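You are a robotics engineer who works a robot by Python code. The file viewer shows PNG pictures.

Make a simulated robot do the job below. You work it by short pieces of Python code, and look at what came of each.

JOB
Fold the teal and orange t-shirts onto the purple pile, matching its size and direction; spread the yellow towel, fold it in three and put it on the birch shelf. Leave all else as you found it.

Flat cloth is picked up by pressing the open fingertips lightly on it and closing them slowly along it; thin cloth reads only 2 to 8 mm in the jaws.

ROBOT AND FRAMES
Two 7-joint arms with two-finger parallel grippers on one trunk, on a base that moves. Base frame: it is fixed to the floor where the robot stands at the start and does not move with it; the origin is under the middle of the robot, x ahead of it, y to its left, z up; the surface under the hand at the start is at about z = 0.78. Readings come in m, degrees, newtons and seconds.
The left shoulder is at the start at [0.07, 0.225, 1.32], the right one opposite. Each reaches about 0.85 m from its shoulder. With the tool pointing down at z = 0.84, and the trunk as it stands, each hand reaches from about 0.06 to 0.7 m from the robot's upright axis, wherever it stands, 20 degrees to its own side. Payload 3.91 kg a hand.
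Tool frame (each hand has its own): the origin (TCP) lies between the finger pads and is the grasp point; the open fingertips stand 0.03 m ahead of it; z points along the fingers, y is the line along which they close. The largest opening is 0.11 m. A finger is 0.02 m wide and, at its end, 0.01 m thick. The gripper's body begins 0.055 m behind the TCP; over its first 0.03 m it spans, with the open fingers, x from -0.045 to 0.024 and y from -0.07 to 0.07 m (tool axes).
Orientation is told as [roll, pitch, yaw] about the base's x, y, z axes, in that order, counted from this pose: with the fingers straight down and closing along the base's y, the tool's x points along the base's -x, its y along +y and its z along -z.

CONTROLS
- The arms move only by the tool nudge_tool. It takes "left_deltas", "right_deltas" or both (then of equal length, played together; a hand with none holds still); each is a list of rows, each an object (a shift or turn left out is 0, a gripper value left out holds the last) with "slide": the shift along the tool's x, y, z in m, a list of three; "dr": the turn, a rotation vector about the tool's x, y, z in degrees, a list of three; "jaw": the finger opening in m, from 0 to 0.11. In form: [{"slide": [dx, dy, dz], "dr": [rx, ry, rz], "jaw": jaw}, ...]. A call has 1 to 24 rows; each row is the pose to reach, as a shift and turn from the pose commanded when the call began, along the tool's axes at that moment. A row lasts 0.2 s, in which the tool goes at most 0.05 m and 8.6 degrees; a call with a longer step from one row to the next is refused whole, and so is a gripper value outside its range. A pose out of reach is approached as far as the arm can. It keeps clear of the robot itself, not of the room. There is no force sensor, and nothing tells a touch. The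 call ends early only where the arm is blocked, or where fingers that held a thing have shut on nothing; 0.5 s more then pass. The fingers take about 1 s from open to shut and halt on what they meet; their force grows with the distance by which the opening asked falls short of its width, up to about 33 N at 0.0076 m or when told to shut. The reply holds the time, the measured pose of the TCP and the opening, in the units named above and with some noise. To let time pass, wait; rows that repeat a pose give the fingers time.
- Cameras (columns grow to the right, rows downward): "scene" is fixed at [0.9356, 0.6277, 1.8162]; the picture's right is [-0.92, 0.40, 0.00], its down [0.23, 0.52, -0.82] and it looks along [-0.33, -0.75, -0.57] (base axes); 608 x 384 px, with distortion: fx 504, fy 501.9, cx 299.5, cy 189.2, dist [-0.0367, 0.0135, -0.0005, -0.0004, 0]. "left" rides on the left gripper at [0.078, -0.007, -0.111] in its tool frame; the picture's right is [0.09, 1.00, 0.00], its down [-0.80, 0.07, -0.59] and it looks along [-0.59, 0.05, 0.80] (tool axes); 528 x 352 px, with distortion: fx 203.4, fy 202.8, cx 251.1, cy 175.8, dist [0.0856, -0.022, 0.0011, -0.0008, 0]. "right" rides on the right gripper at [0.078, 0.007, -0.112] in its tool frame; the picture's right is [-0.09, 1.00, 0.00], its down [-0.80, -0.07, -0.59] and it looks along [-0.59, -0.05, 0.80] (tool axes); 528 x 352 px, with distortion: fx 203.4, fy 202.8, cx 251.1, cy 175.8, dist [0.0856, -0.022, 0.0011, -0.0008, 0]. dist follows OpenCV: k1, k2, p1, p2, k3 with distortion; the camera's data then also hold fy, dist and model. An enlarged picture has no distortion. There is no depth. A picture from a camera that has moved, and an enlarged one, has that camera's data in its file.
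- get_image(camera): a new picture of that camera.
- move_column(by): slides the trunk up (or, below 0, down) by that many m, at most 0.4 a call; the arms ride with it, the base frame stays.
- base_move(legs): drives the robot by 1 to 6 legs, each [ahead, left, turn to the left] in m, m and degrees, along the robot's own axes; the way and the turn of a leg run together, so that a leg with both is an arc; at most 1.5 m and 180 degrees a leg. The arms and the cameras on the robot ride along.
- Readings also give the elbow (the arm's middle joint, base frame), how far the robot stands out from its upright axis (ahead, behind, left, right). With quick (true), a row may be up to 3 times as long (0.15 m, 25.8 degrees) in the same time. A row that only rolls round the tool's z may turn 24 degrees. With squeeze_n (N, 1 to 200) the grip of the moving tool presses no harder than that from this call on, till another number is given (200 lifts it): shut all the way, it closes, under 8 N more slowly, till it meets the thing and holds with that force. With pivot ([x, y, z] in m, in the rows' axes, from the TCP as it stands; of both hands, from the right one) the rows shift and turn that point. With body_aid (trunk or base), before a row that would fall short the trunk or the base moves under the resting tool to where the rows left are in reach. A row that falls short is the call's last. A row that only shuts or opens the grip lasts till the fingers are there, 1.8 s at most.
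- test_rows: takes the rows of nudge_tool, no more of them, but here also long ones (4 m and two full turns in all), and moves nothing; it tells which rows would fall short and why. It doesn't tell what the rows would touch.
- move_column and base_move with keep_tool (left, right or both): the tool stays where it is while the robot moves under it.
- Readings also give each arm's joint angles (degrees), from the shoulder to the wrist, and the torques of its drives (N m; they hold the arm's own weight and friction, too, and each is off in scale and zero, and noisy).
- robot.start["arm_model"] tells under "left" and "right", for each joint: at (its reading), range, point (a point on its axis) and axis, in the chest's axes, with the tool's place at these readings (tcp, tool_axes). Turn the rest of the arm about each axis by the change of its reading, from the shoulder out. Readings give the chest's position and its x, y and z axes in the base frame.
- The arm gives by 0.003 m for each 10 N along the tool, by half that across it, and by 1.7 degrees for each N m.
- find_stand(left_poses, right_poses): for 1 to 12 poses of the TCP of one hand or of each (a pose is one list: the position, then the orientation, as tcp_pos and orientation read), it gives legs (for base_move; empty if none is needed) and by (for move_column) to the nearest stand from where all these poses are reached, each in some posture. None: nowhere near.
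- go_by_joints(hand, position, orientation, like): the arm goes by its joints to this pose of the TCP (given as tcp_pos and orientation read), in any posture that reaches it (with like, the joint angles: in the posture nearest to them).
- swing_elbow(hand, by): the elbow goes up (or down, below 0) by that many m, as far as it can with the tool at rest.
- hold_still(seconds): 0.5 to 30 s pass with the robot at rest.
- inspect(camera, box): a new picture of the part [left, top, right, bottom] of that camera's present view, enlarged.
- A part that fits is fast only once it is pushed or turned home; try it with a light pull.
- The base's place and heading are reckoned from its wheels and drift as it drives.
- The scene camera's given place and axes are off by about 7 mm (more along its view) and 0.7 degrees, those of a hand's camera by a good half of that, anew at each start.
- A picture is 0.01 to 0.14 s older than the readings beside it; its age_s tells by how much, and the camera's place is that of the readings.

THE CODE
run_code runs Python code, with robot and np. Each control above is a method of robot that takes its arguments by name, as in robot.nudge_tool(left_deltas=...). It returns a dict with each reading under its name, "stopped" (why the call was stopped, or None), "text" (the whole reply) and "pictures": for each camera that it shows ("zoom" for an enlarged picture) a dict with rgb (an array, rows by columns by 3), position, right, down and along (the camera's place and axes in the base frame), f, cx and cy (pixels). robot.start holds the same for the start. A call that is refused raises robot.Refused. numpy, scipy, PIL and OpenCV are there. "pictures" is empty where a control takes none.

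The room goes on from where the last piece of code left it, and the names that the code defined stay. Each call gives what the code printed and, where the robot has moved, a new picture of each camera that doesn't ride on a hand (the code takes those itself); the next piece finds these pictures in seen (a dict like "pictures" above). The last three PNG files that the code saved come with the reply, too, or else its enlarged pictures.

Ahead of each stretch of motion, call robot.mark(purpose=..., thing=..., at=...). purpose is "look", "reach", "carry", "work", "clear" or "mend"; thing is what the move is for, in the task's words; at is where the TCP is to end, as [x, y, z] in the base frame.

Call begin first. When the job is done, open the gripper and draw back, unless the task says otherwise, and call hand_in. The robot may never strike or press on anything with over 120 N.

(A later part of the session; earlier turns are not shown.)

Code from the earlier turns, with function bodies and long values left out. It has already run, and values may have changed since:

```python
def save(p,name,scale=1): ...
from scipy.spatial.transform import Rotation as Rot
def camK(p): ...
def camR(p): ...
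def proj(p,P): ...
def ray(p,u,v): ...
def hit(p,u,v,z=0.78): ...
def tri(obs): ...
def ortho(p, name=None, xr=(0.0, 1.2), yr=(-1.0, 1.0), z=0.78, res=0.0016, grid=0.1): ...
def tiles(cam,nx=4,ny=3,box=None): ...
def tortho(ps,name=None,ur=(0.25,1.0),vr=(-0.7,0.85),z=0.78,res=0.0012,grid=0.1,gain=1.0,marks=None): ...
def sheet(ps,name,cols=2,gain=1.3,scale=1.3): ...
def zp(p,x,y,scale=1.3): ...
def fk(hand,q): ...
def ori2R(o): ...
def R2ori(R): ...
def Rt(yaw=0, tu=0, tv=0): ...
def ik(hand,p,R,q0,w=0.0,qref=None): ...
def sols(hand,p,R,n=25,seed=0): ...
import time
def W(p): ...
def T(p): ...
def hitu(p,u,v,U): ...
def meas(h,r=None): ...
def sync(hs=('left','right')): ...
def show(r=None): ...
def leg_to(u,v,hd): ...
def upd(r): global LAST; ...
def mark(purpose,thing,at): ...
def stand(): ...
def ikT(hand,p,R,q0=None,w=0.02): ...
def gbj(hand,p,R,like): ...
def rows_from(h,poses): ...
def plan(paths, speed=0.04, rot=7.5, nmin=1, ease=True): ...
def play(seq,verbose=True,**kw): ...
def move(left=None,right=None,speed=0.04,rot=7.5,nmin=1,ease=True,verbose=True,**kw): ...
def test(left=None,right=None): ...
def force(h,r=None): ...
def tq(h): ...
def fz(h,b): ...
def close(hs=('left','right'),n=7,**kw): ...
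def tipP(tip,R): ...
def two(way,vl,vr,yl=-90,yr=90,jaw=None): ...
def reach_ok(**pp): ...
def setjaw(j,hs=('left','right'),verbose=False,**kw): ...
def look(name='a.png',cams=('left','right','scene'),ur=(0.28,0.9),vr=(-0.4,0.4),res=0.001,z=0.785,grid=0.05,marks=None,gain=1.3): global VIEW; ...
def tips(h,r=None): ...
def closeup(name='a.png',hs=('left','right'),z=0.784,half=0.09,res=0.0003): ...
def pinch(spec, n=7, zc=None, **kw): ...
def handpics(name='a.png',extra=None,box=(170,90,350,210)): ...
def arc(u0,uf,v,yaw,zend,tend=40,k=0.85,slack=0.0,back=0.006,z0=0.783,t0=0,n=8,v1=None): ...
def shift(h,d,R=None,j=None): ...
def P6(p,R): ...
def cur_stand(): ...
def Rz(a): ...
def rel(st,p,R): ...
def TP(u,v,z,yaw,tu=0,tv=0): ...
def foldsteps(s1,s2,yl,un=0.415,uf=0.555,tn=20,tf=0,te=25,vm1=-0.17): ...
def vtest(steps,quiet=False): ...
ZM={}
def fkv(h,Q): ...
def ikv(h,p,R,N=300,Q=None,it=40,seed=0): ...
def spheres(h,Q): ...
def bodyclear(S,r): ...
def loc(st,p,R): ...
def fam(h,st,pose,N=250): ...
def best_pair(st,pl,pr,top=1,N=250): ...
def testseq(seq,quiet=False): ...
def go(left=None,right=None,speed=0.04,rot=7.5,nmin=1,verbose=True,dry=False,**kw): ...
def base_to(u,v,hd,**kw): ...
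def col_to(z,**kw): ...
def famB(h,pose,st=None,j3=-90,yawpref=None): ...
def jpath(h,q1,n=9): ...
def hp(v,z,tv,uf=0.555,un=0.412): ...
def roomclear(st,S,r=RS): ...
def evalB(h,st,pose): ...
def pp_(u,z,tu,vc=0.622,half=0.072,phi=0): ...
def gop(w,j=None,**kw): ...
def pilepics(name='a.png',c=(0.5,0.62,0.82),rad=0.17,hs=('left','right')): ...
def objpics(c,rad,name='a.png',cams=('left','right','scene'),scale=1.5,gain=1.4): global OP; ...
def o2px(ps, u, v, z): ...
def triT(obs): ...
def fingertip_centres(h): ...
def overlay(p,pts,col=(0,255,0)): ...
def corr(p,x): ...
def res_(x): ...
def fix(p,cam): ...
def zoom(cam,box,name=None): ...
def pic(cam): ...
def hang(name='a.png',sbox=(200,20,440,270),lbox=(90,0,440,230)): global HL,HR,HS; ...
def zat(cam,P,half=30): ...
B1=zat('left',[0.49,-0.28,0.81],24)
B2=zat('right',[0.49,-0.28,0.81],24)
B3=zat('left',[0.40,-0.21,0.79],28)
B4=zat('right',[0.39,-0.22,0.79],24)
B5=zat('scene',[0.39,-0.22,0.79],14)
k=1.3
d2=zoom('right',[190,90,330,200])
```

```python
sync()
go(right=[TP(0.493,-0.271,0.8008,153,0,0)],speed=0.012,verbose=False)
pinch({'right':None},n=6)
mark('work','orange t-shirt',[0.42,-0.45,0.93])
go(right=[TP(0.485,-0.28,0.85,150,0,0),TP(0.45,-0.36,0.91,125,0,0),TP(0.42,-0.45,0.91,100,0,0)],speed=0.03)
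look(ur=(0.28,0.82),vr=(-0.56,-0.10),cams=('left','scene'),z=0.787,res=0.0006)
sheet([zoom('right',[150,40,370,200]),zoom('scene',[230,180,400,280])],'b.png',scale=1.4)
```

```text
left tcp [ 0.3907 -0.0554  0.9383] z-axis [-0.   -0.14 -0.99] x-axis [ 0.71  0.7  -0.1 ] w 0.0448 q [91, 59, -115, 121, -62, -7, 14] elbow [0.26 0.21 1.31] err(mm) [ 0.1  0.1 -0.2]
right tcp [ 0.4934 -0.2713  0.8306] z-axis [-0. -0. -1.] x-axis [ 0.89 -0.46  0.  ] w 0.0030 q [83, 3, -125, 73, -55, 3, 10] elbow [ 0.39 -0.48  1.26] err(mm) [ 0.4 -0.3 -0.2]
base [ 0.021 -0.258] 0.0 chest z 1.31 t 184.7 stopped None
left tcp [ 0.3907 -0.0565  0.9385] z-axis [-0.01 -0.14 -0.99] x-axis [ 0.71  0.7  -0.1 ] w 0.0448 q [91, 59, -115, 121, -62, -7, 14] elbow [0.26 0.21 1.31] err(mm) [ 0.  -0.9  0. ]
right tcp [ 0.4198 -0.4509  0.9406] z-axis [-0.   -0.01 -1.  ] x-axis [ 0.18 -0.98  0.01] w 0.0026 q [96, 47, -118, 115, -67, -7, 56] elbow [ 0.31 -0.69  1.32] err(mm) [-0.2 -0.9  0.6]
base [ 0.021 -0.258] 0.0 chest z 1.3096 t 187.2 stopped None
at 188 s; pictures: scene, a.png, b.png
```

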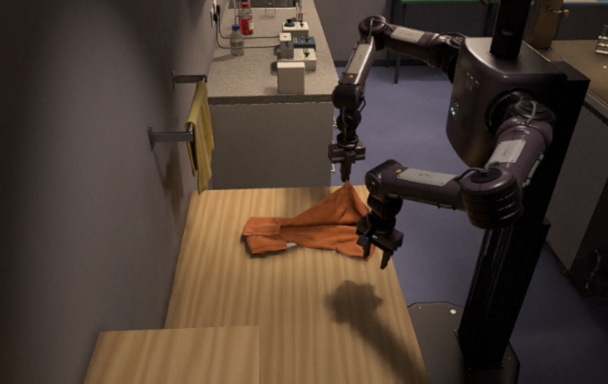

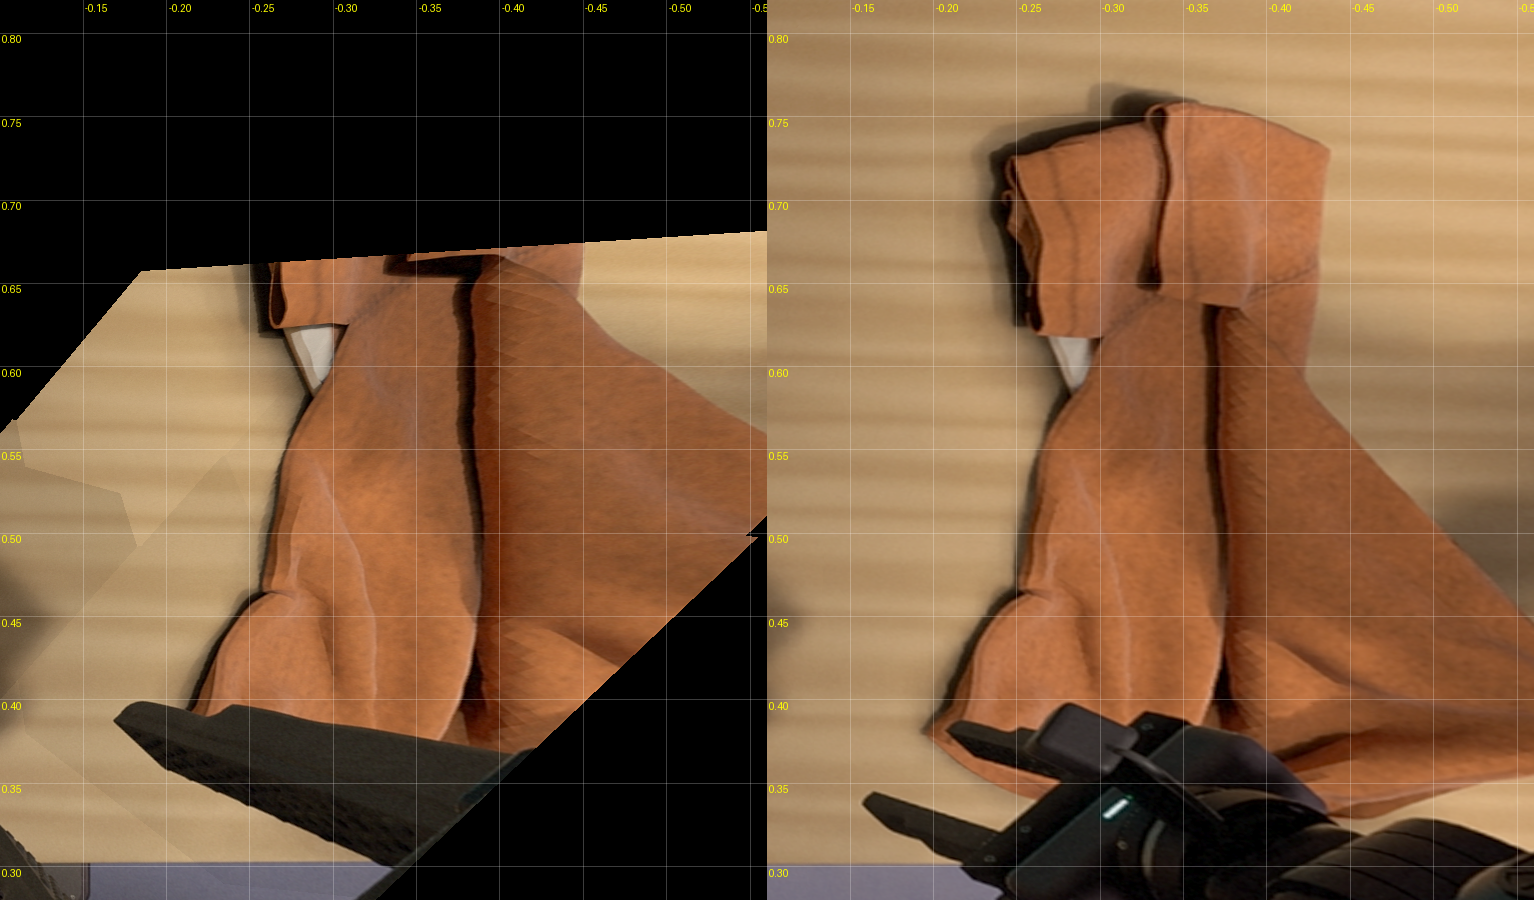

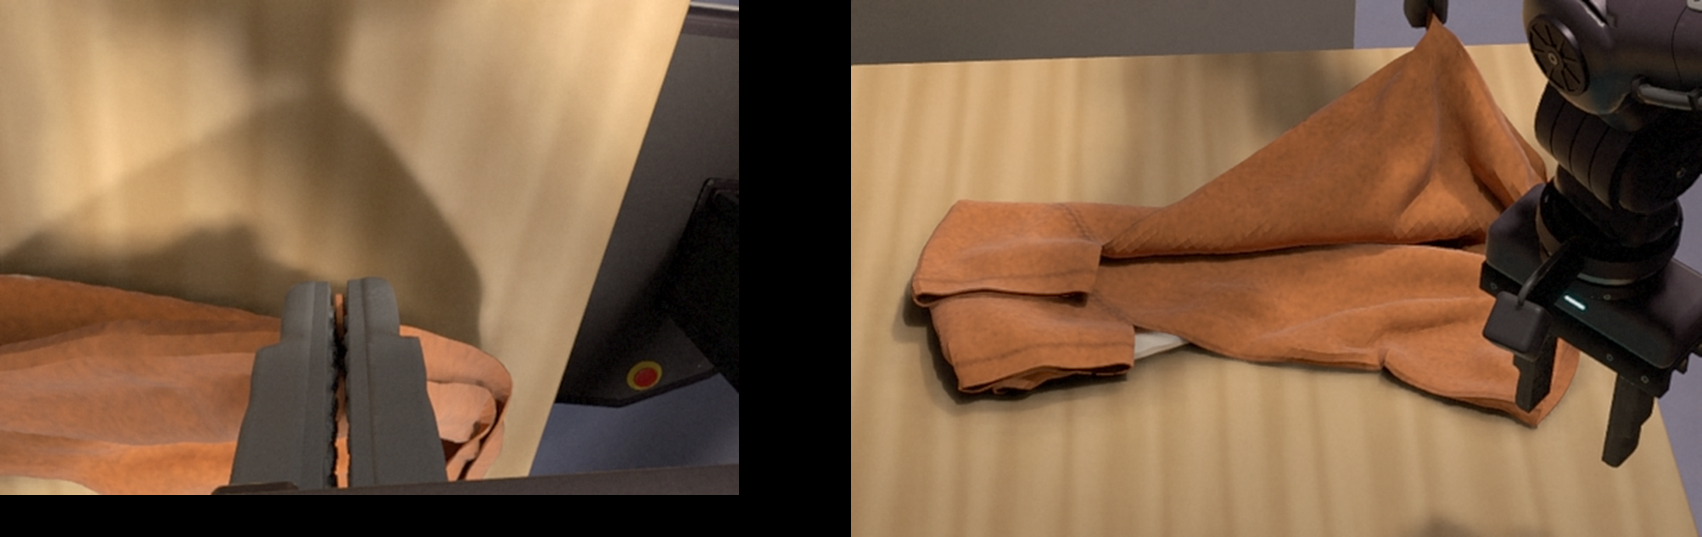

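```python
mark('reach','orange t-shirt',[0.376,-0.218,0.81])
go(left=[TP(0.38,-0.19,0.85,-126,0,-4)+(0.042,),TP(0.376,-0.216,0.812,-124,0,0)+(0.042,)])
closeup('b.png',hs=('left',),z=0.786,half=0.06,res=0.00018)
```

```text
left tcp [ 0.3765 -0.2166  0.8422] z-axis [ 0. -0. -1.] x-axis [0.56 0.83 0.  ] w 0.0418 q [76, 18, -114, 100, -64, -18, 46] elbow [0.37 0.05 1.23] err(mm) [ 0.5 -0.6  0.2]
right tcp [ 0.4196 -0.4518  0.9405] z-axis [-0.   -0.01 -1.  ] x-axis [ 0.18 -0.98  0.01] w 0.0026 q [96, 47, -118, 115, -67, -7, 56] elbow [ 0.31 -0.69  1.32] err(mm) [-0.4 -1.8  0.5]
base [ 0.021 -0.258] 0.0 chest z 1.309 t 190.0 stopped None
at 190 s; pictures: scene, b.png
```

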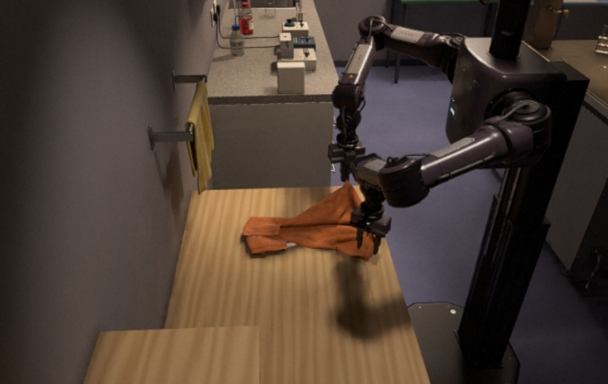

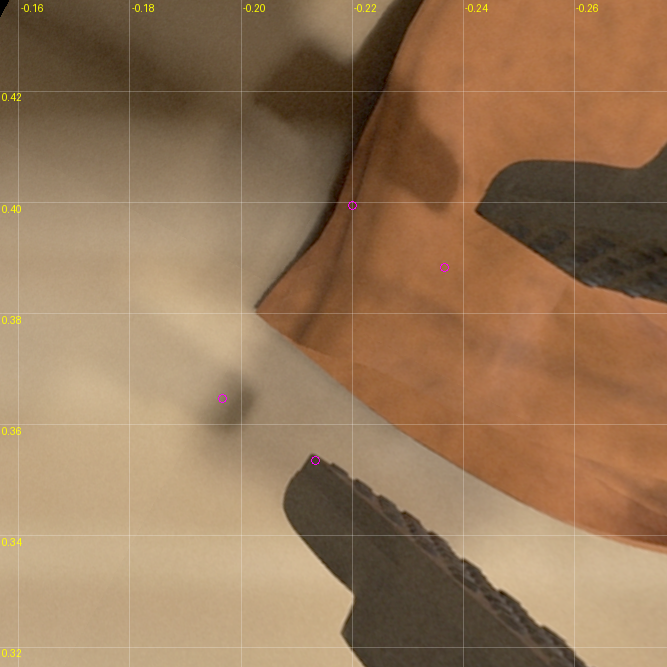

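```python
go(left=[TP(0.374,-0.223,0.779,-124,2,-1)],speed=0.012,verbose=False)
pinch({'left':[0.83,-0.56,0]})
mark('work','orange t-shirt',[0.55,-0.11,1.37])
def hem2(u,vc,z,half,tu=0,phi=0,tin=0,yl=-90,yr=90):
    M=Rz(phi); out=[]
    for sg,yaw in ((1,yl),(-1,yr)):
        R=M@Rot.from_euler('y',-tu,degrees=True).as_matrix()@Rt(yaw,0,-sg*tin)
        out.append((tipP(np.array([u,vc,z])+M@np.array([0,sg*half,0]),R),R))
    return out
w=[(TP(0.39,-0.20,0.85,-110,2,0),TP(0.42,-0.45,0.92,95,2,0)),hem2(0.44,-0.30,0.98,0.158,5),hem2(0.50,-0.28,1.12,0.162,15)]
gop(w,speed=0.032)
sheet([zoom('scene',[220,80,420,280]),pic('left'),pic('right')],'a.png',scale=1.4)
```

```text
left tcp [ 0.3884 -0.2336  0.8116] z-axis [ 0.04 -0.02 -1.  ] x-axis [0.56 0.83 0.01] w 0.0067 q [73, 14, -116, 93, -59, -21, 43] elbow [0.37 0.03 1.21] err(mm) [ 0.1 -0.7  2.7]
right tcp [ 0.4191 -0.4517  0.9406] z-axis [-0.   -0.01 -1.  ] x-axis [ 0.18 -0.98  0.01] w 0.0026 q [96, 47, -118, 115, -67, -7, 56] elbow [ 0.31 -0.69  1.32] err(mm) [-0.9 -1.7  0.6]
base [ 0.021 -0.258] 0.0 chest z 1.3093 t 193.5 stopped None
left tcp [ 0.4909 -0.1183  1.1491] z-axis [ 0.26 -0.   -0.97] x-axis [-0.  1. -0.] w 0.0033 q [130, 37, -118, 118, -70, 12, 79] elbow [0.29 0.13 1.46] err(mm) [-1.3 -0.3  0.1]
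right tcp [ 0.4915 -0.4419  1.1493] z-axis [ 0.26 -0.   -0.97] x-axis [ 0.   -1.    0.01] w 0.0026 q [131, 45, -119, 119, -73, 10, 71] elbow [ 0.27 -0.68  1.45] err(mm) [-0.7  0.1  0.3]
base [ 0.021 -0.258] 0.0 chest z 1.3099 t 197.4 stopped None
at 198 s; pictures: scene, a.png
```

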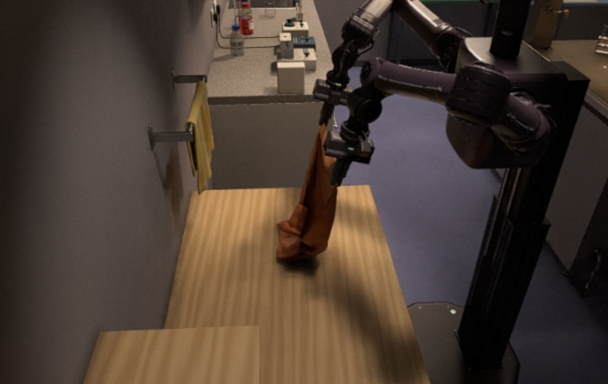

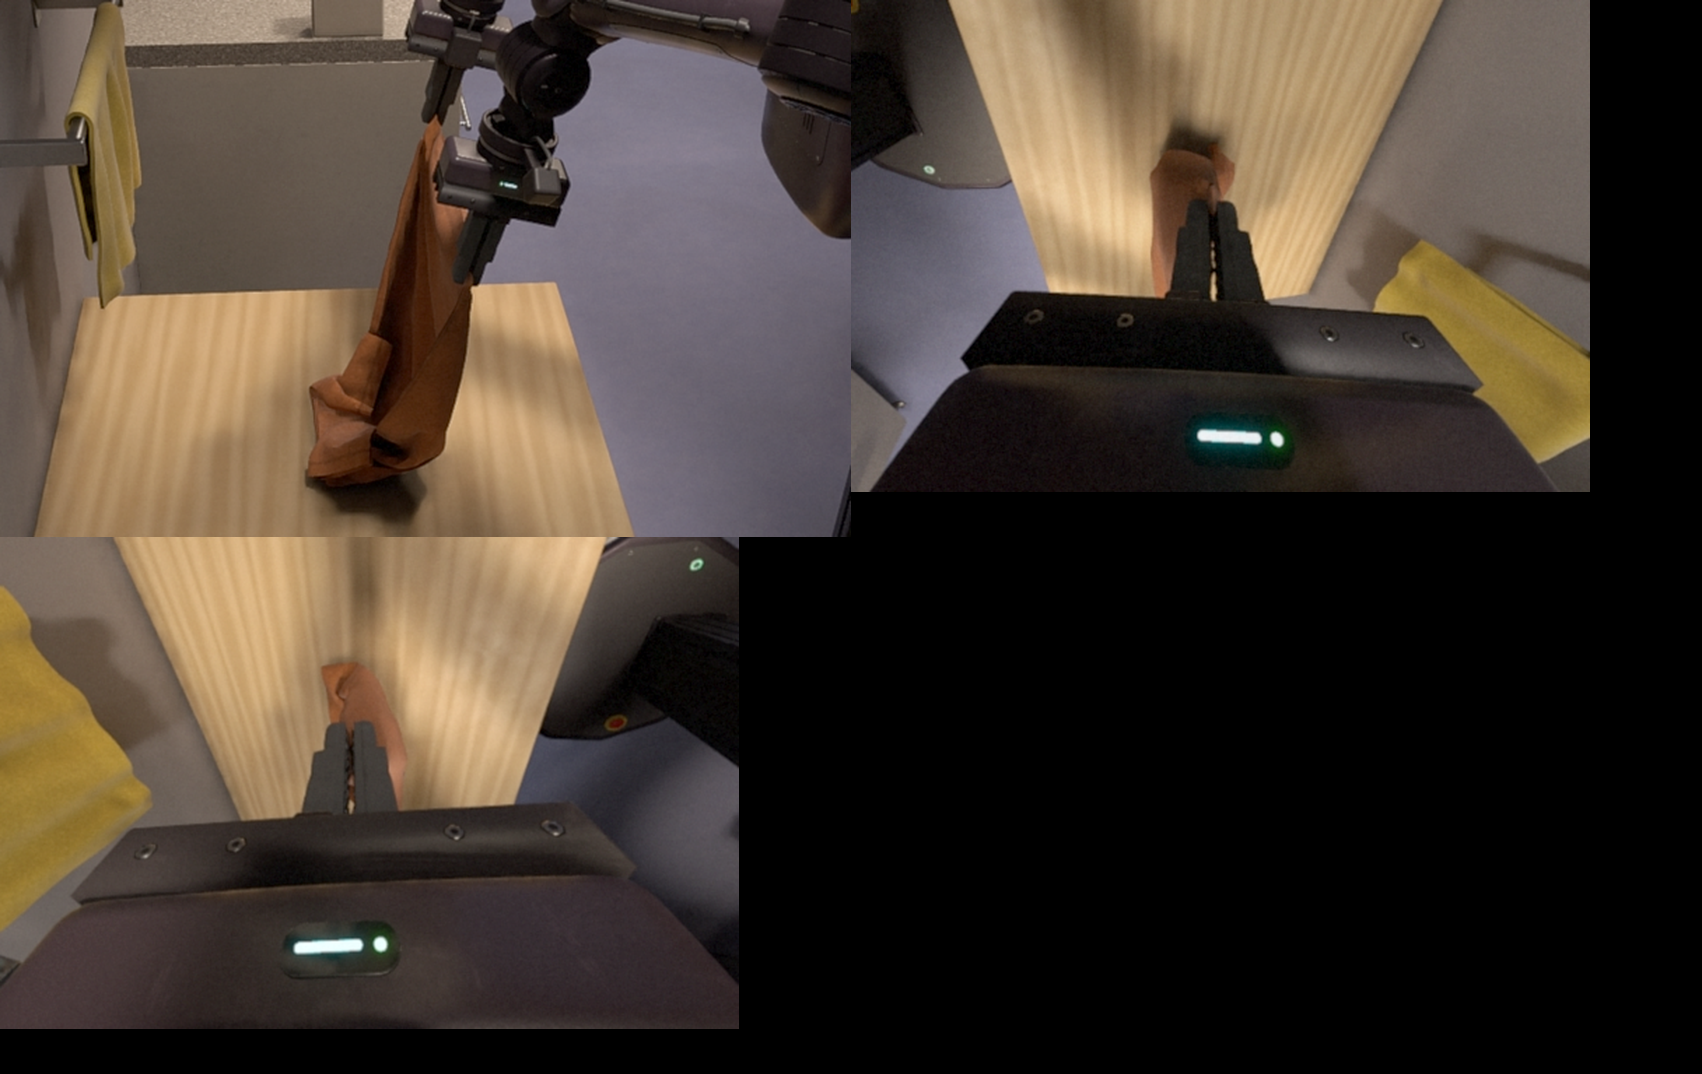

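```python
def scoreB(h,st,pose,N=60):
    p,R=loc(st,*pose[:2])
    rs=np.random.RandomState(1); Q0=np.array([95,25,-115,90,-60,0,60.])+rs.uniform(-1,1,(N,7))*np.array([40,25,30,40,20,30,110])
    Q=ikv(h,p,R,Q=np.clip(Q0,ZM[h][4][:,0],ZM[h][4][:,1]),it=25)
    if len(Q)==0: return -1
    Q=Q[(Q[:,4]<20)&(Q[:,2]<-45)]
    if len(Q)==0: return -1
    S,r=spheres(h,Q); c=bodyclear(S,r); rg=ZM[h][4]; m=np.minimum(Q-rg[:,0],rg[:,1]-Q); m[:,3]-=15
    return float(np.minimum(c-0.02,m.min(1)*0.003).max())
t0=time.time()
for phi,hds in ((90,(30,45,60)),):
  for hd in hds:
    for cz in (1.30,1.40):
      print('hd',hd,'cz',cz)
      for z,tu in ((1.32,40),(1.15,35),(0.98,30),(0.80,25)):
        row=[]
        for dv in np.arange(-0.1,0.71,0.1):
            st=(0.12,-dv,hd,cz); a,b=hem2(0.60,0,z,0.165,tu,phi)
            row.append('%4d/%4d'%(scoreB('left',st,a,30)*1000,scoreB('right',st,b,30)*1000))
        print('  z',z,' '.join(x.replace('-1000','   -') for x in row))
print(time.time()-t0)
```

```text
hd 30 cz 1.3
  z 1.32    -/   0    -/  35    -/  69    -/  84    -/  54    2/ -19    0/   -    0/   -    3/   -
  z 1.15    -/  33    -/  65    -/  87  -16/  98   10/  70   21/  28   17/   -   11/   -   24/   -
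  z 0.98    -/  80    -/  95    -/ 109    0/  97   25/  63   35/   -   34/   -   40/   -   54/   -
  z 0.8    -/ 127  -60/ 119  -10/  98   29/  67   48/   -   49/   -   65/   -   81/   -   73/   -
hd 30 cz 1.4
  z 1.32    -/  14    -/  58    -/  81  -18/  95    5/  73   24/  32   13/   -    7/   -   12/   -
  z 1.15    -/  66    -/  92    -/ 101  -14/ 104   11/  74   30/  27   21/   -   21/   -   40/   -
  z 0.98    -/ 115    -/ 117    -/ 113    2/  88   26/  50   35/   -   45/   -   60/   -   76/   -
  z 0.8    -/  82    -/  76  -17/  44   27/   -   49/   -   67/   -   80/   -   76/   -    -/   -
hd 45 cz 1.3
  z 1.32    -/   -    -/   -    -/  23    -/  54  -15/  74    1/  66   12/   -   16/   -    8/   -
  z 1.15    -/   -    -/   7    -/  49    -/  79  -13/  94   11/  84   28/  -2   21/   -   36/   -
  z 0.98    -/  84    -/  87    -/ 100    -/ 108    5/ 111   18/  77   37/   -   50/   -   60/   -
  z 0.8    -/ 126    -/ 144  -48/ 134   -7/ 113   21/  76   37/   -   53/   -   57/   -    -/   -
hd 45 cz 1.4
  z 1.32    -/   -    -/   -    -/  37    -/  75  -18/  93    0/  86   19/  16   22/   -   26/   -
  z 1.15    -/  60    -/  69    -/  85    -/ 105   -7/ 109   10/  88   29/  -4   39/   -   50/   -
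  z 0.98    -/ 132    -/ 125    -/ 129    -/ 123   13/ 103   30/  50   48/   -   61/   -   56/   -
  z 0.8    -/ 116    -/ 120  -53/ 101  -12/  63   15/   -   29/   -   35/   -  -30/   -    -/   -
hd 60 cz 1.3
  z 1.32    -/   0    -/   -    -/   -    -/   -    -/  41    -/  62  -26/  46    -/   -    -/   -
  z 1.15    -/  30    -/  31    -/  29    -/  27    -/  67  -16/  88    2/  87   12/   -  -45/   -
  z 0.98    -/  65    -/  88    -/  86    -/ 101    -/ 111    4/ 112   18/  65   26/   -  -34/   -
  z 0.8    -/  64    -/ 104    -/ 135  -39/ 143  -12/ 125    1/  67   10/   -  -30/   -    -/   -
hd 60 cz 1.4
  z 1.32    -/   5    -/   9    -/   8    -/   6    -/  59  -29/  82   -8/  92    3/   -  -45/   -
  z 1.15    -/  54    -/  73    -/  76    -/  87    -/ 101   -6/ 104   11/  94   20/   -  -27/   -
  z 0.98    -/  98    -/ 108    -/ 108  -55/ 125  -22/ 131    3/ 114   18/  21   20/   -    -/   -
  z 0.8    -/   -    -/  98    -/ 126    -/ 112  -24/  62  -17/   -    -/   -    -/   -    -/   -
3.2391152381896973
at 198 s; pictures: none, as the robot has not moved
```

```python
def hem3(u,vc,z,half,tu,phi,twist,hd):
    # hands' line turned by phi; tools lean along the robot's heading and are turned less than the line
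    M=Rz(phi); out=[]
    for sg,yaw in ((1,-90),(-1,90)):
        R=Rz(hd)@Rot.from_euler('y',-tu,degrees=True).as_matrix()@Rt(yaw+phi-hd-twist)
        out.append((tipP(np.array([u,vc,z])+M@np.array([0,sg*half,0]),R),R))
    return out
t0=time.time()
for phi,hd in ((90,40),(90,30),(75,40),(75,30)):
    for ub in (0.05,0.13):
      print('phi',phi,'hd',hd,'ub',ub,'   dv=',np.round(np.arange(-0.1,0.61,0.1),1))
      for z,cz in ((1.32,1.34),(1.15,1.34),(0.98,1.30),(0.80,1.26)):
        row=[]
        u=0.60+(z-1.06)*np.cos(np.radians(phi))
        for dv in np.arange(-0.1,0.61,0.1):
            st=(ub,-dv,hd,cz); bl=br=-1
            for tu in (0,25,50):
                a,b=hem3(u,0,z,0.165,tu,phi,0,hd)
                bl=max(bl,scoreB('left',st,a,24)); br=max(br,scoreB('right',st,b,24))
            row.append('%4d/%4d'%(bl*1000,br*1000))
        print('  z',z,' '.join(x.replace('-1000','   -') for x in row))
print(time.time()-t0)
```

```text
phi 90 hd 40 ub 0.05    dv= [-0.1  0.   0.1  0.2  0.3  0.4  0.5  0.6]
  z 1.32    -/  26    -/  32  -10/  67   14/  82   39/  89   51/  64   53/   -   77/   -
  z 1.15    -/  63    -/  52   -3/  63   20/  93   35/ 109   56/  79   58/ -33   92/   -
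  z 0.98    -/  88  -34/  92    3/  93   46/ 109   54/ 106   70/  73   83/   -  109/   -
  z 0.8    -/ 131  -40/ 140    0/ 128   36/ 114   66/  86   87/   0  100/   -  104/   -
phi 90 hd 40 ub 0.13    dv= [-0.1  0.   0.1  0.2  0.3  0.4  0.5  0.6]
  z 1.32    -/  18   -2/  13   11/  33   31/  61   40/  80   42/  64   41/  21   64/   -
  z 1.15    -/  15    -/  24   14/  53   35/  66   54/  93   50/  82   52/  43   67/   -
  z 0.98    -/  54    -/  55   19/  76   41/  85   55/ 109   48/  79   71/  34   89/   -
  z 0.8    -/  87  -28/  92   14/ 114   43/ 117   68/  93   85/  57  110/   -  120/   -
phi 90 hd 30 ub 0.05    dv= [-0.1  0.   0.1  0.2  0.3  0.4  0.5  0.6]
  z 1.32    -/  45  -15/  70   14/  79   42/  85   45/  60   48/   1   41/   -   72/   -
  z 1.15    -/  56  -12/  62   18/  84   39/ 104   57/  75   44/  31   56/   -   67/   -
  z 0.98    -/  94   -4/  94   24/ 101   41/ 102   53/  71   61/  10   86/   -   92/   -
  z 0.8    -/ 136  -12/ 120   28/ 111   63/  84   81/  44  101/   -  116/   -  130/   -
phi 90 hd 30 ub 0.13    dv= [-0.1  0.   0.1  0.2  0.3  0.4  0.5  0.6]
  z 1.32  -17/  14    4/  30   30/  51   38/  75   24/  56   19/  25   17/   -   46/   -
  z 1.15    -/  31  -16/  55   11/  66   35/  77   39/  74   32/  41   35/   -   54/   -
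  z 0.98    -/  62    1/  73   17/  82   41/  93   44/  75   46/  37   48/   -   89/   -
  z 0.8  -51/  98    0/ 111   35/ 107   62/  91   75/  57   76/  -4   86/   -  129/   -
phi 75 hd 40 ub 0.05    dv= [-0.1  0.   0.1  0.2  0.3  0.4  0.5  0.6]
  z 1.32    -/  25    -/  43  -29/  73    4/  84   32/  93   52/  71   74/   -   84/   -
  z 1.15    -/  80    -/  65   -1/  67   25/  90   43/ 119   61/  92   87/  44  114/   -
  z 0.98    -/  91  -18/  88   18/  90   46/  91   62/ 117   79/  91   87/  50  121/   -
  z 0.8  -64/  95   -8/  92   24/ 107   53/ 119   78/ 105   99/  74  108/   1  119/   -
phi 75 hd 40 ub 0.13    dv= [-0.1  0.   0.1  0.2  0.3  0.4  0.5  0.6]
  z 1.32    -/  29  -19/  26    3/  49   26/  73   45/  84   56/  77   66/  34   82/   -
  z 1.15    -/  33   -8/  19   18/  47   34/  63   48/  82   52/  94   66/  62   87/   -
  z 0.98    -/  42    4/  36   31/  50   48/  79   52/  89   56/  93   80/  58   93/   -
  z 0.8  -49/  79    3/  77   38/  75   65/  94   74/ 106   75/  76   98/  35  127/   -
phi 75 hd 30 ub 0.05    dv= [-0.1  0.   0.1  0.2  0.3  0.4  0.5  0.6]
  z 1.32    -/  61    -/  77    4/  85   36/  91   51/  68   57/   -   78/   -   89/   -
  z 1.15    -/  72   -4/  69   21/  85   41/ 113   53/  88   57/  51   66/   -  102/   -
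  z 0.98  -30/  90   11/  90   39/  88   50/ 104   50/  88   62/  52   89/   -   97/   -
  z 0.8  -31/ 103   12/ 108   45/ 117   69/ 103   75/  73   77/  31  112/   -  131/   -
phi 75 hd 30 ub 0.13    dv= [-0.1  0.   0.1  0.2  0.3  0.4  0.5  0.6]
  z 1.32    -/  27    0/  55   29/  73   43/  81   43/  70   37/  41   53/   -   73/   -
  z 1.15    -/  27   11/  49   35/  63   54/  69   47/  87   31/  59   58/   7   63/   -
  z 0.98    -/  45   20/  50   43/  70   36/  84   47/  89   51/  56   57/   7   90/   -
  z 0.8  -35/  76   20/  77   52/  84   50/  95   60/  74   75/  37   76/   -  128/   -
11.148773431777954
at 198 s; pictures: none, as the robot has not moved
```

```python
def hem4(u,vc,z,half,tul,tur,phi,hd,tvl=0,tvr=0):
    M=Rz(phi); out=[]
    for sg,yaw,tu,tv in ((1,-90,tul,tvl),(-1,90,tur,tvr)):
        R=Rz(hd)@Rt(yaw+phi-hd,tu,tv)
        out.append((tipP(np.array([u,vc,z])+M@np.array([0,sg*half,0]),R),R))
    return out
for z,cz,dvs in ((1.36,1.34,(0.2,0.26)),(1.08,1.34,(0.44,)),(1.08,1.30,(0.2,)),(0.80,1.30,(0.38,0.43))):
  for dv in dvs:
    st=(0.12,dv,-40,cz); print(z,dv)
    for k,h in ((0,'left'),(1,'right')):
        print('   ',h,[[int(scoreB(h,st,hem4(0.605,0,z,0.165,tu,tu,-90,-40,tv,tv)[k],24)*1000) for tv in (-20,0,20)] for tu in (0,20,40)])
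```

```text
1.36 0.2
    left [[-1000, -1000, -1000], [46, 28, 11], [72, 54, 42]]
    right [[-1000, 19, 63], [-9, 21, 40], [0, 18, 5]]
1.36 0.26
    left [[-1000, -1000, -1000], [49, 23, 1], [82, 61, 46]]
    right [[-1000, 24, 65], [3, 26, 45], [4, 29, 12]]
1.08 0.44
    left [[-1000, -1000, -1000], [14, -1000, -1000], [76, 58, 29]]
    right [[27, 35, 76], [37, 58, 56], [33, 27, 16]]
1.08 0.2
    left [[49, 33, 9], [88, 65, 39], [80, 76, 63]]
    right [[-10, 29, 40], [-15, 24, 5], [-1000, -25, -23]]
0.8 0.38
    left [[-1000, -1000, -1000], [-1000, -1000, -1000], [62, 49, -29]]
    right [[27, 65, 90], [47, 82, 101], [74, 88, 82]]
0.8 0.43
    left [[-1000, -1000, -1000], [-1000, -1000, -1000], [-1000, -1000, -1000]]
    right [[32, 68, 90], [53, 89, 108], [83, 95, 93]]
at 198 s; pictures: none, as the robot has not moved
```

```python
def H(v,z,half=0.166,u=0.607,tul=40,tur=15,tvl=-15,tvr=18): return hem4(u,v,z,half,tul,tur,-90,-40,tvl,tvr)
col_to(1.37)
sA=(0.12,0.40,-40,1.37)
tgt=[rel(sA,*x) for x in H(0.17,1.36)]
mid=hem2(0.52,-0.22,1.31,0.165,22,phi=-20)
gop([mid,tgt],speed=0.035)
sheet([zoom('scene',[200,30,440,290]),pic('left'),pic('right')],'a.png',scale=1.5)
```

```text
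left tcp [ 0.6487 -0.0089  1.3844] z-axis [ 0.65 -0.19 -0.74] x-axis [0.58 0.75 0.31] w 0.0033 q [142, 50, -122, 94, -57, 13, 5] elbow [0.23 0.19 1.53] err(mm) [-1.2 -0.3  2.1]
right tcp [ 0.4069 -0.2364  1.3888] z-axis [ 0.26  0.3  -0.92] x-axis [-0.74 -0.55 -0.39] w 0.0026 q [144, 27, -95, 114, -66, 35, 154] elbow [ 0.26 -0.6   1.59] err(mm) [-0.1  0.5  1.1]
base [ 0.021 -0.258] 0.0 chest z 1.3701 t 203.2 stopped None
at 204 s; pictures: scene, a.png
```

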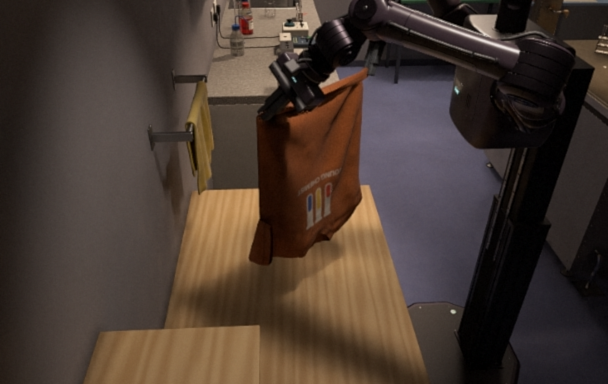

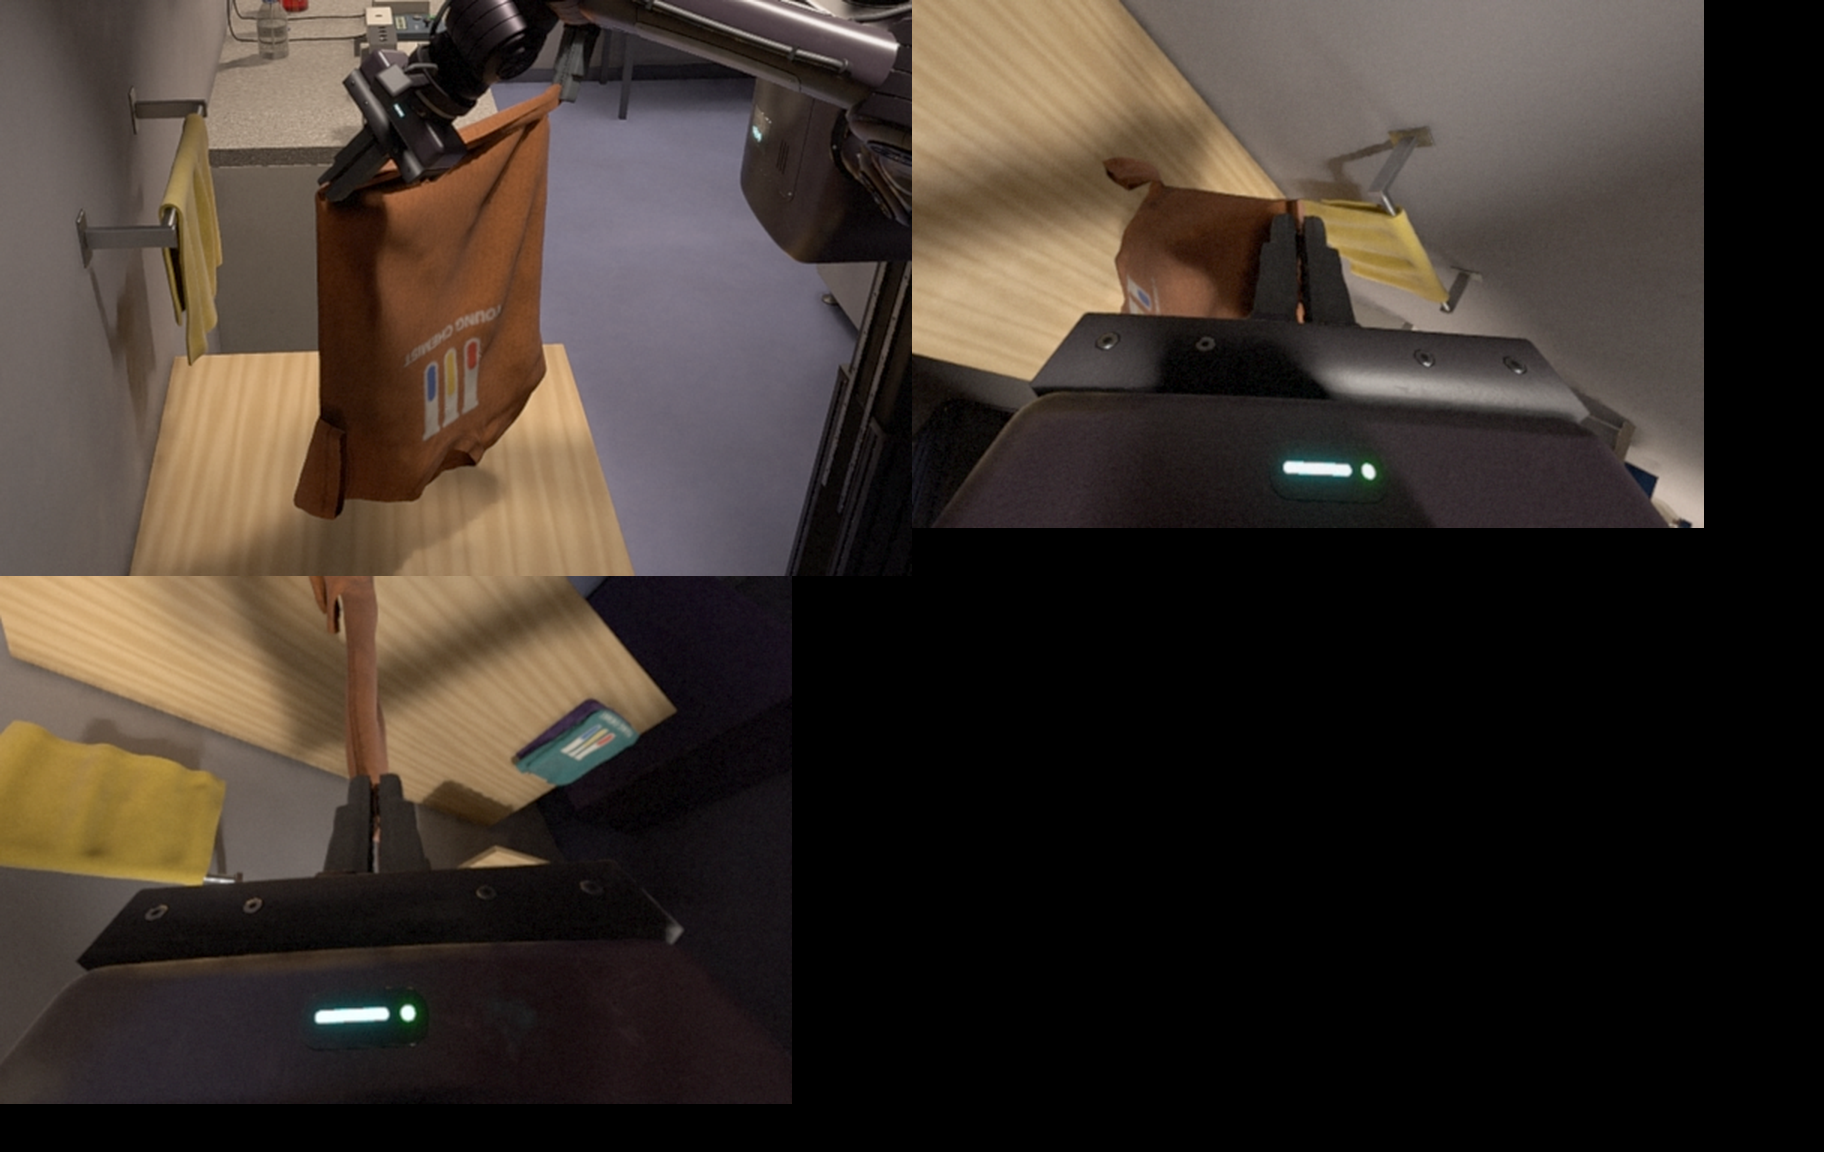

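```python
mark('work','orange t-shirt',[0.75,-0.34,0.83])
base_to(0.12,0.38,-40); show()
HS=zoom('scene',[170,100,470,384]); 
print('bottom guess',hitu(HS,300,330,0.6))
sheet([HS,pic('left'),pic('right')],'a.png',scale=1.5)
```

```text
left tcp [0.7571 0.1861 1.3842] z-axis [ 0.38 -0.56 -0.74] x-axis [0.93 0.21 0.31] w 0.0030 q [142, 50, -122, 94, -57, 13, 5] elbow [0.56 0.6  1.53] err(mm) [0. 0. 0.]
right tcp [0.4258 0.1636 1.3885] z-axis [ 0.39  0.07 -0.92] x-axis [-0.92  0.05 -0.39] w 0.0026 q [144, 27, -95, 114, -66, 35, 154] elbow [ 0.08 -0.02  1.59] err(mm) [0. 0. 0.]
base [0.115 0.392] -39.3 chest z 1.3701 t 208.7 stopped None
bottom guess [0.6        0.4801789  1.26357624]
at 209 s; pictures: scene, a.png
```

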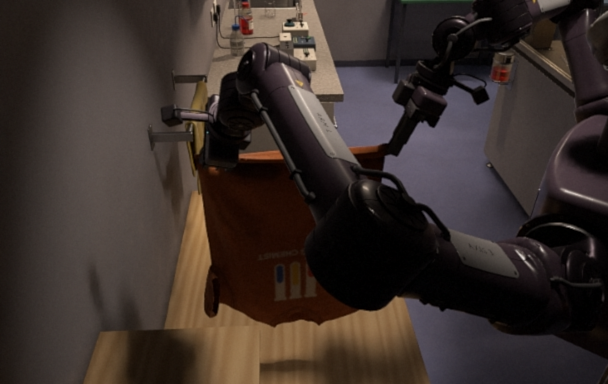

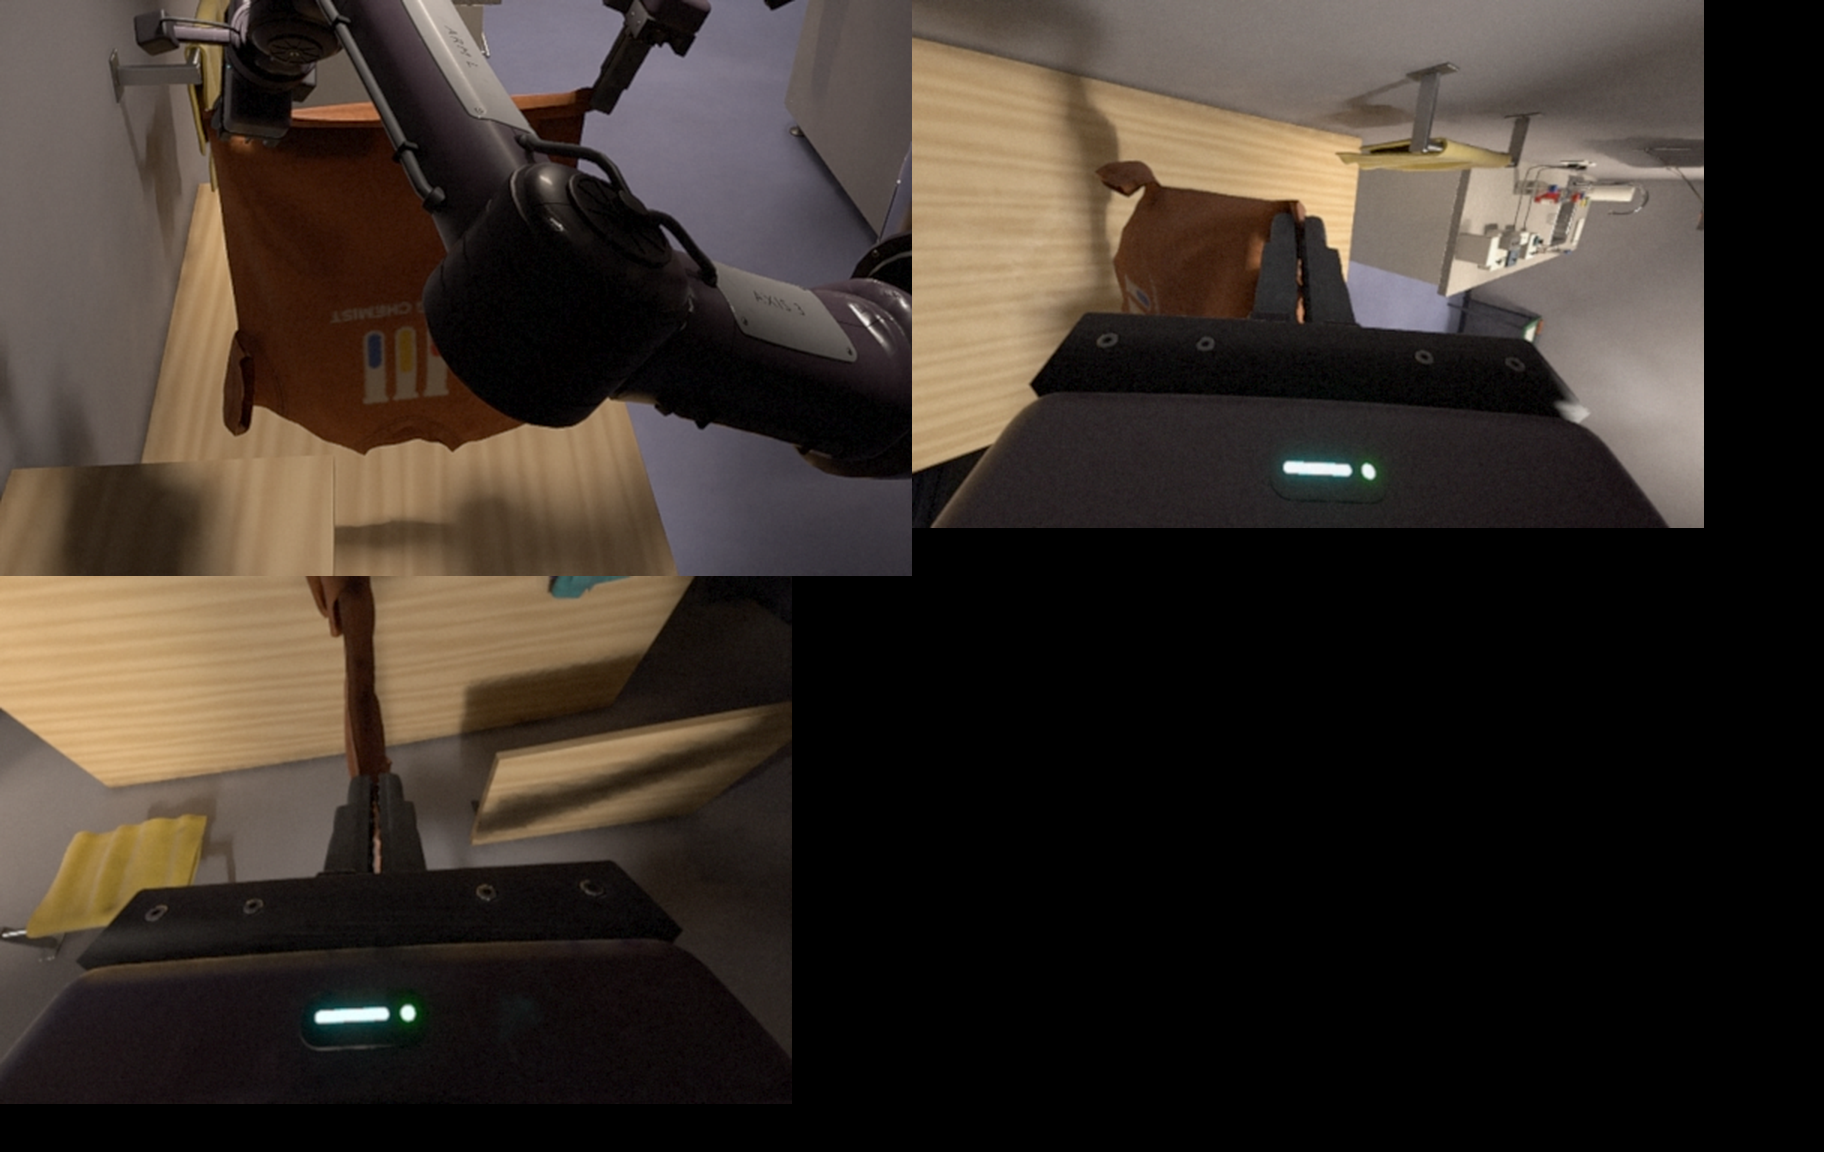

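```python
col_to(1.30)
w=[H(0.165,1.27,0.164,0.60),H(0.12,1.225,0.164,0.60),H(-0.035,1.07,0.164,0.60,tul=44,tvl=-18)]
gop(w,speed=0.033)
sheet([zoom('scene',[170,100,470,384]),pic('left'),pic('right')],'a.png',scale=1.5)
s=cur_stand()
for dv2 in (0.17,0.2):
    s2=(0.125,-0.035+dv2,-40,1.28)
    vtest([(s2,*H(-0.035,1.07,0.164,0.60,tur=8,tvr=22)),(s2,*H(-0.13,0.95,0.164,0.60,tur=12,tvr=22)),(s2,*H(-0.035+dv2-0.385,0.81,0.164,0.60,tul=44,tvl=-18))])
```

```text
left tcp [ 0.7529 -0.0173  1.0898] z-axis [ 0.39 -0.62 -0.68] x-axis [0.92 0.24 0.31] w 0.0030 q [106, 21, -124, 70, -29, -5, 12] elbow [0.58 0.41 1.37] err(mm) [ 0.6 -0.8 -0.7]
right tcp [ 0.4258 -0.0371  1.0967] z-axis [ 0.39  0.07 -0.92] x-axis [-0.92  0.05 -0.39] w 0.0026 q [121, 47, -121, 112, -52, 10, 120] elbow [ 0.04 -0.11  1.4 ] err(mm) [ 1.5 -0.2 -0.9]
base [0.115 0.392] -39.3 chest z 1.2998 t 215.3 stopped None
every row is in reach
every row is in reach
at 216 s; pictures: scene, a.png
```

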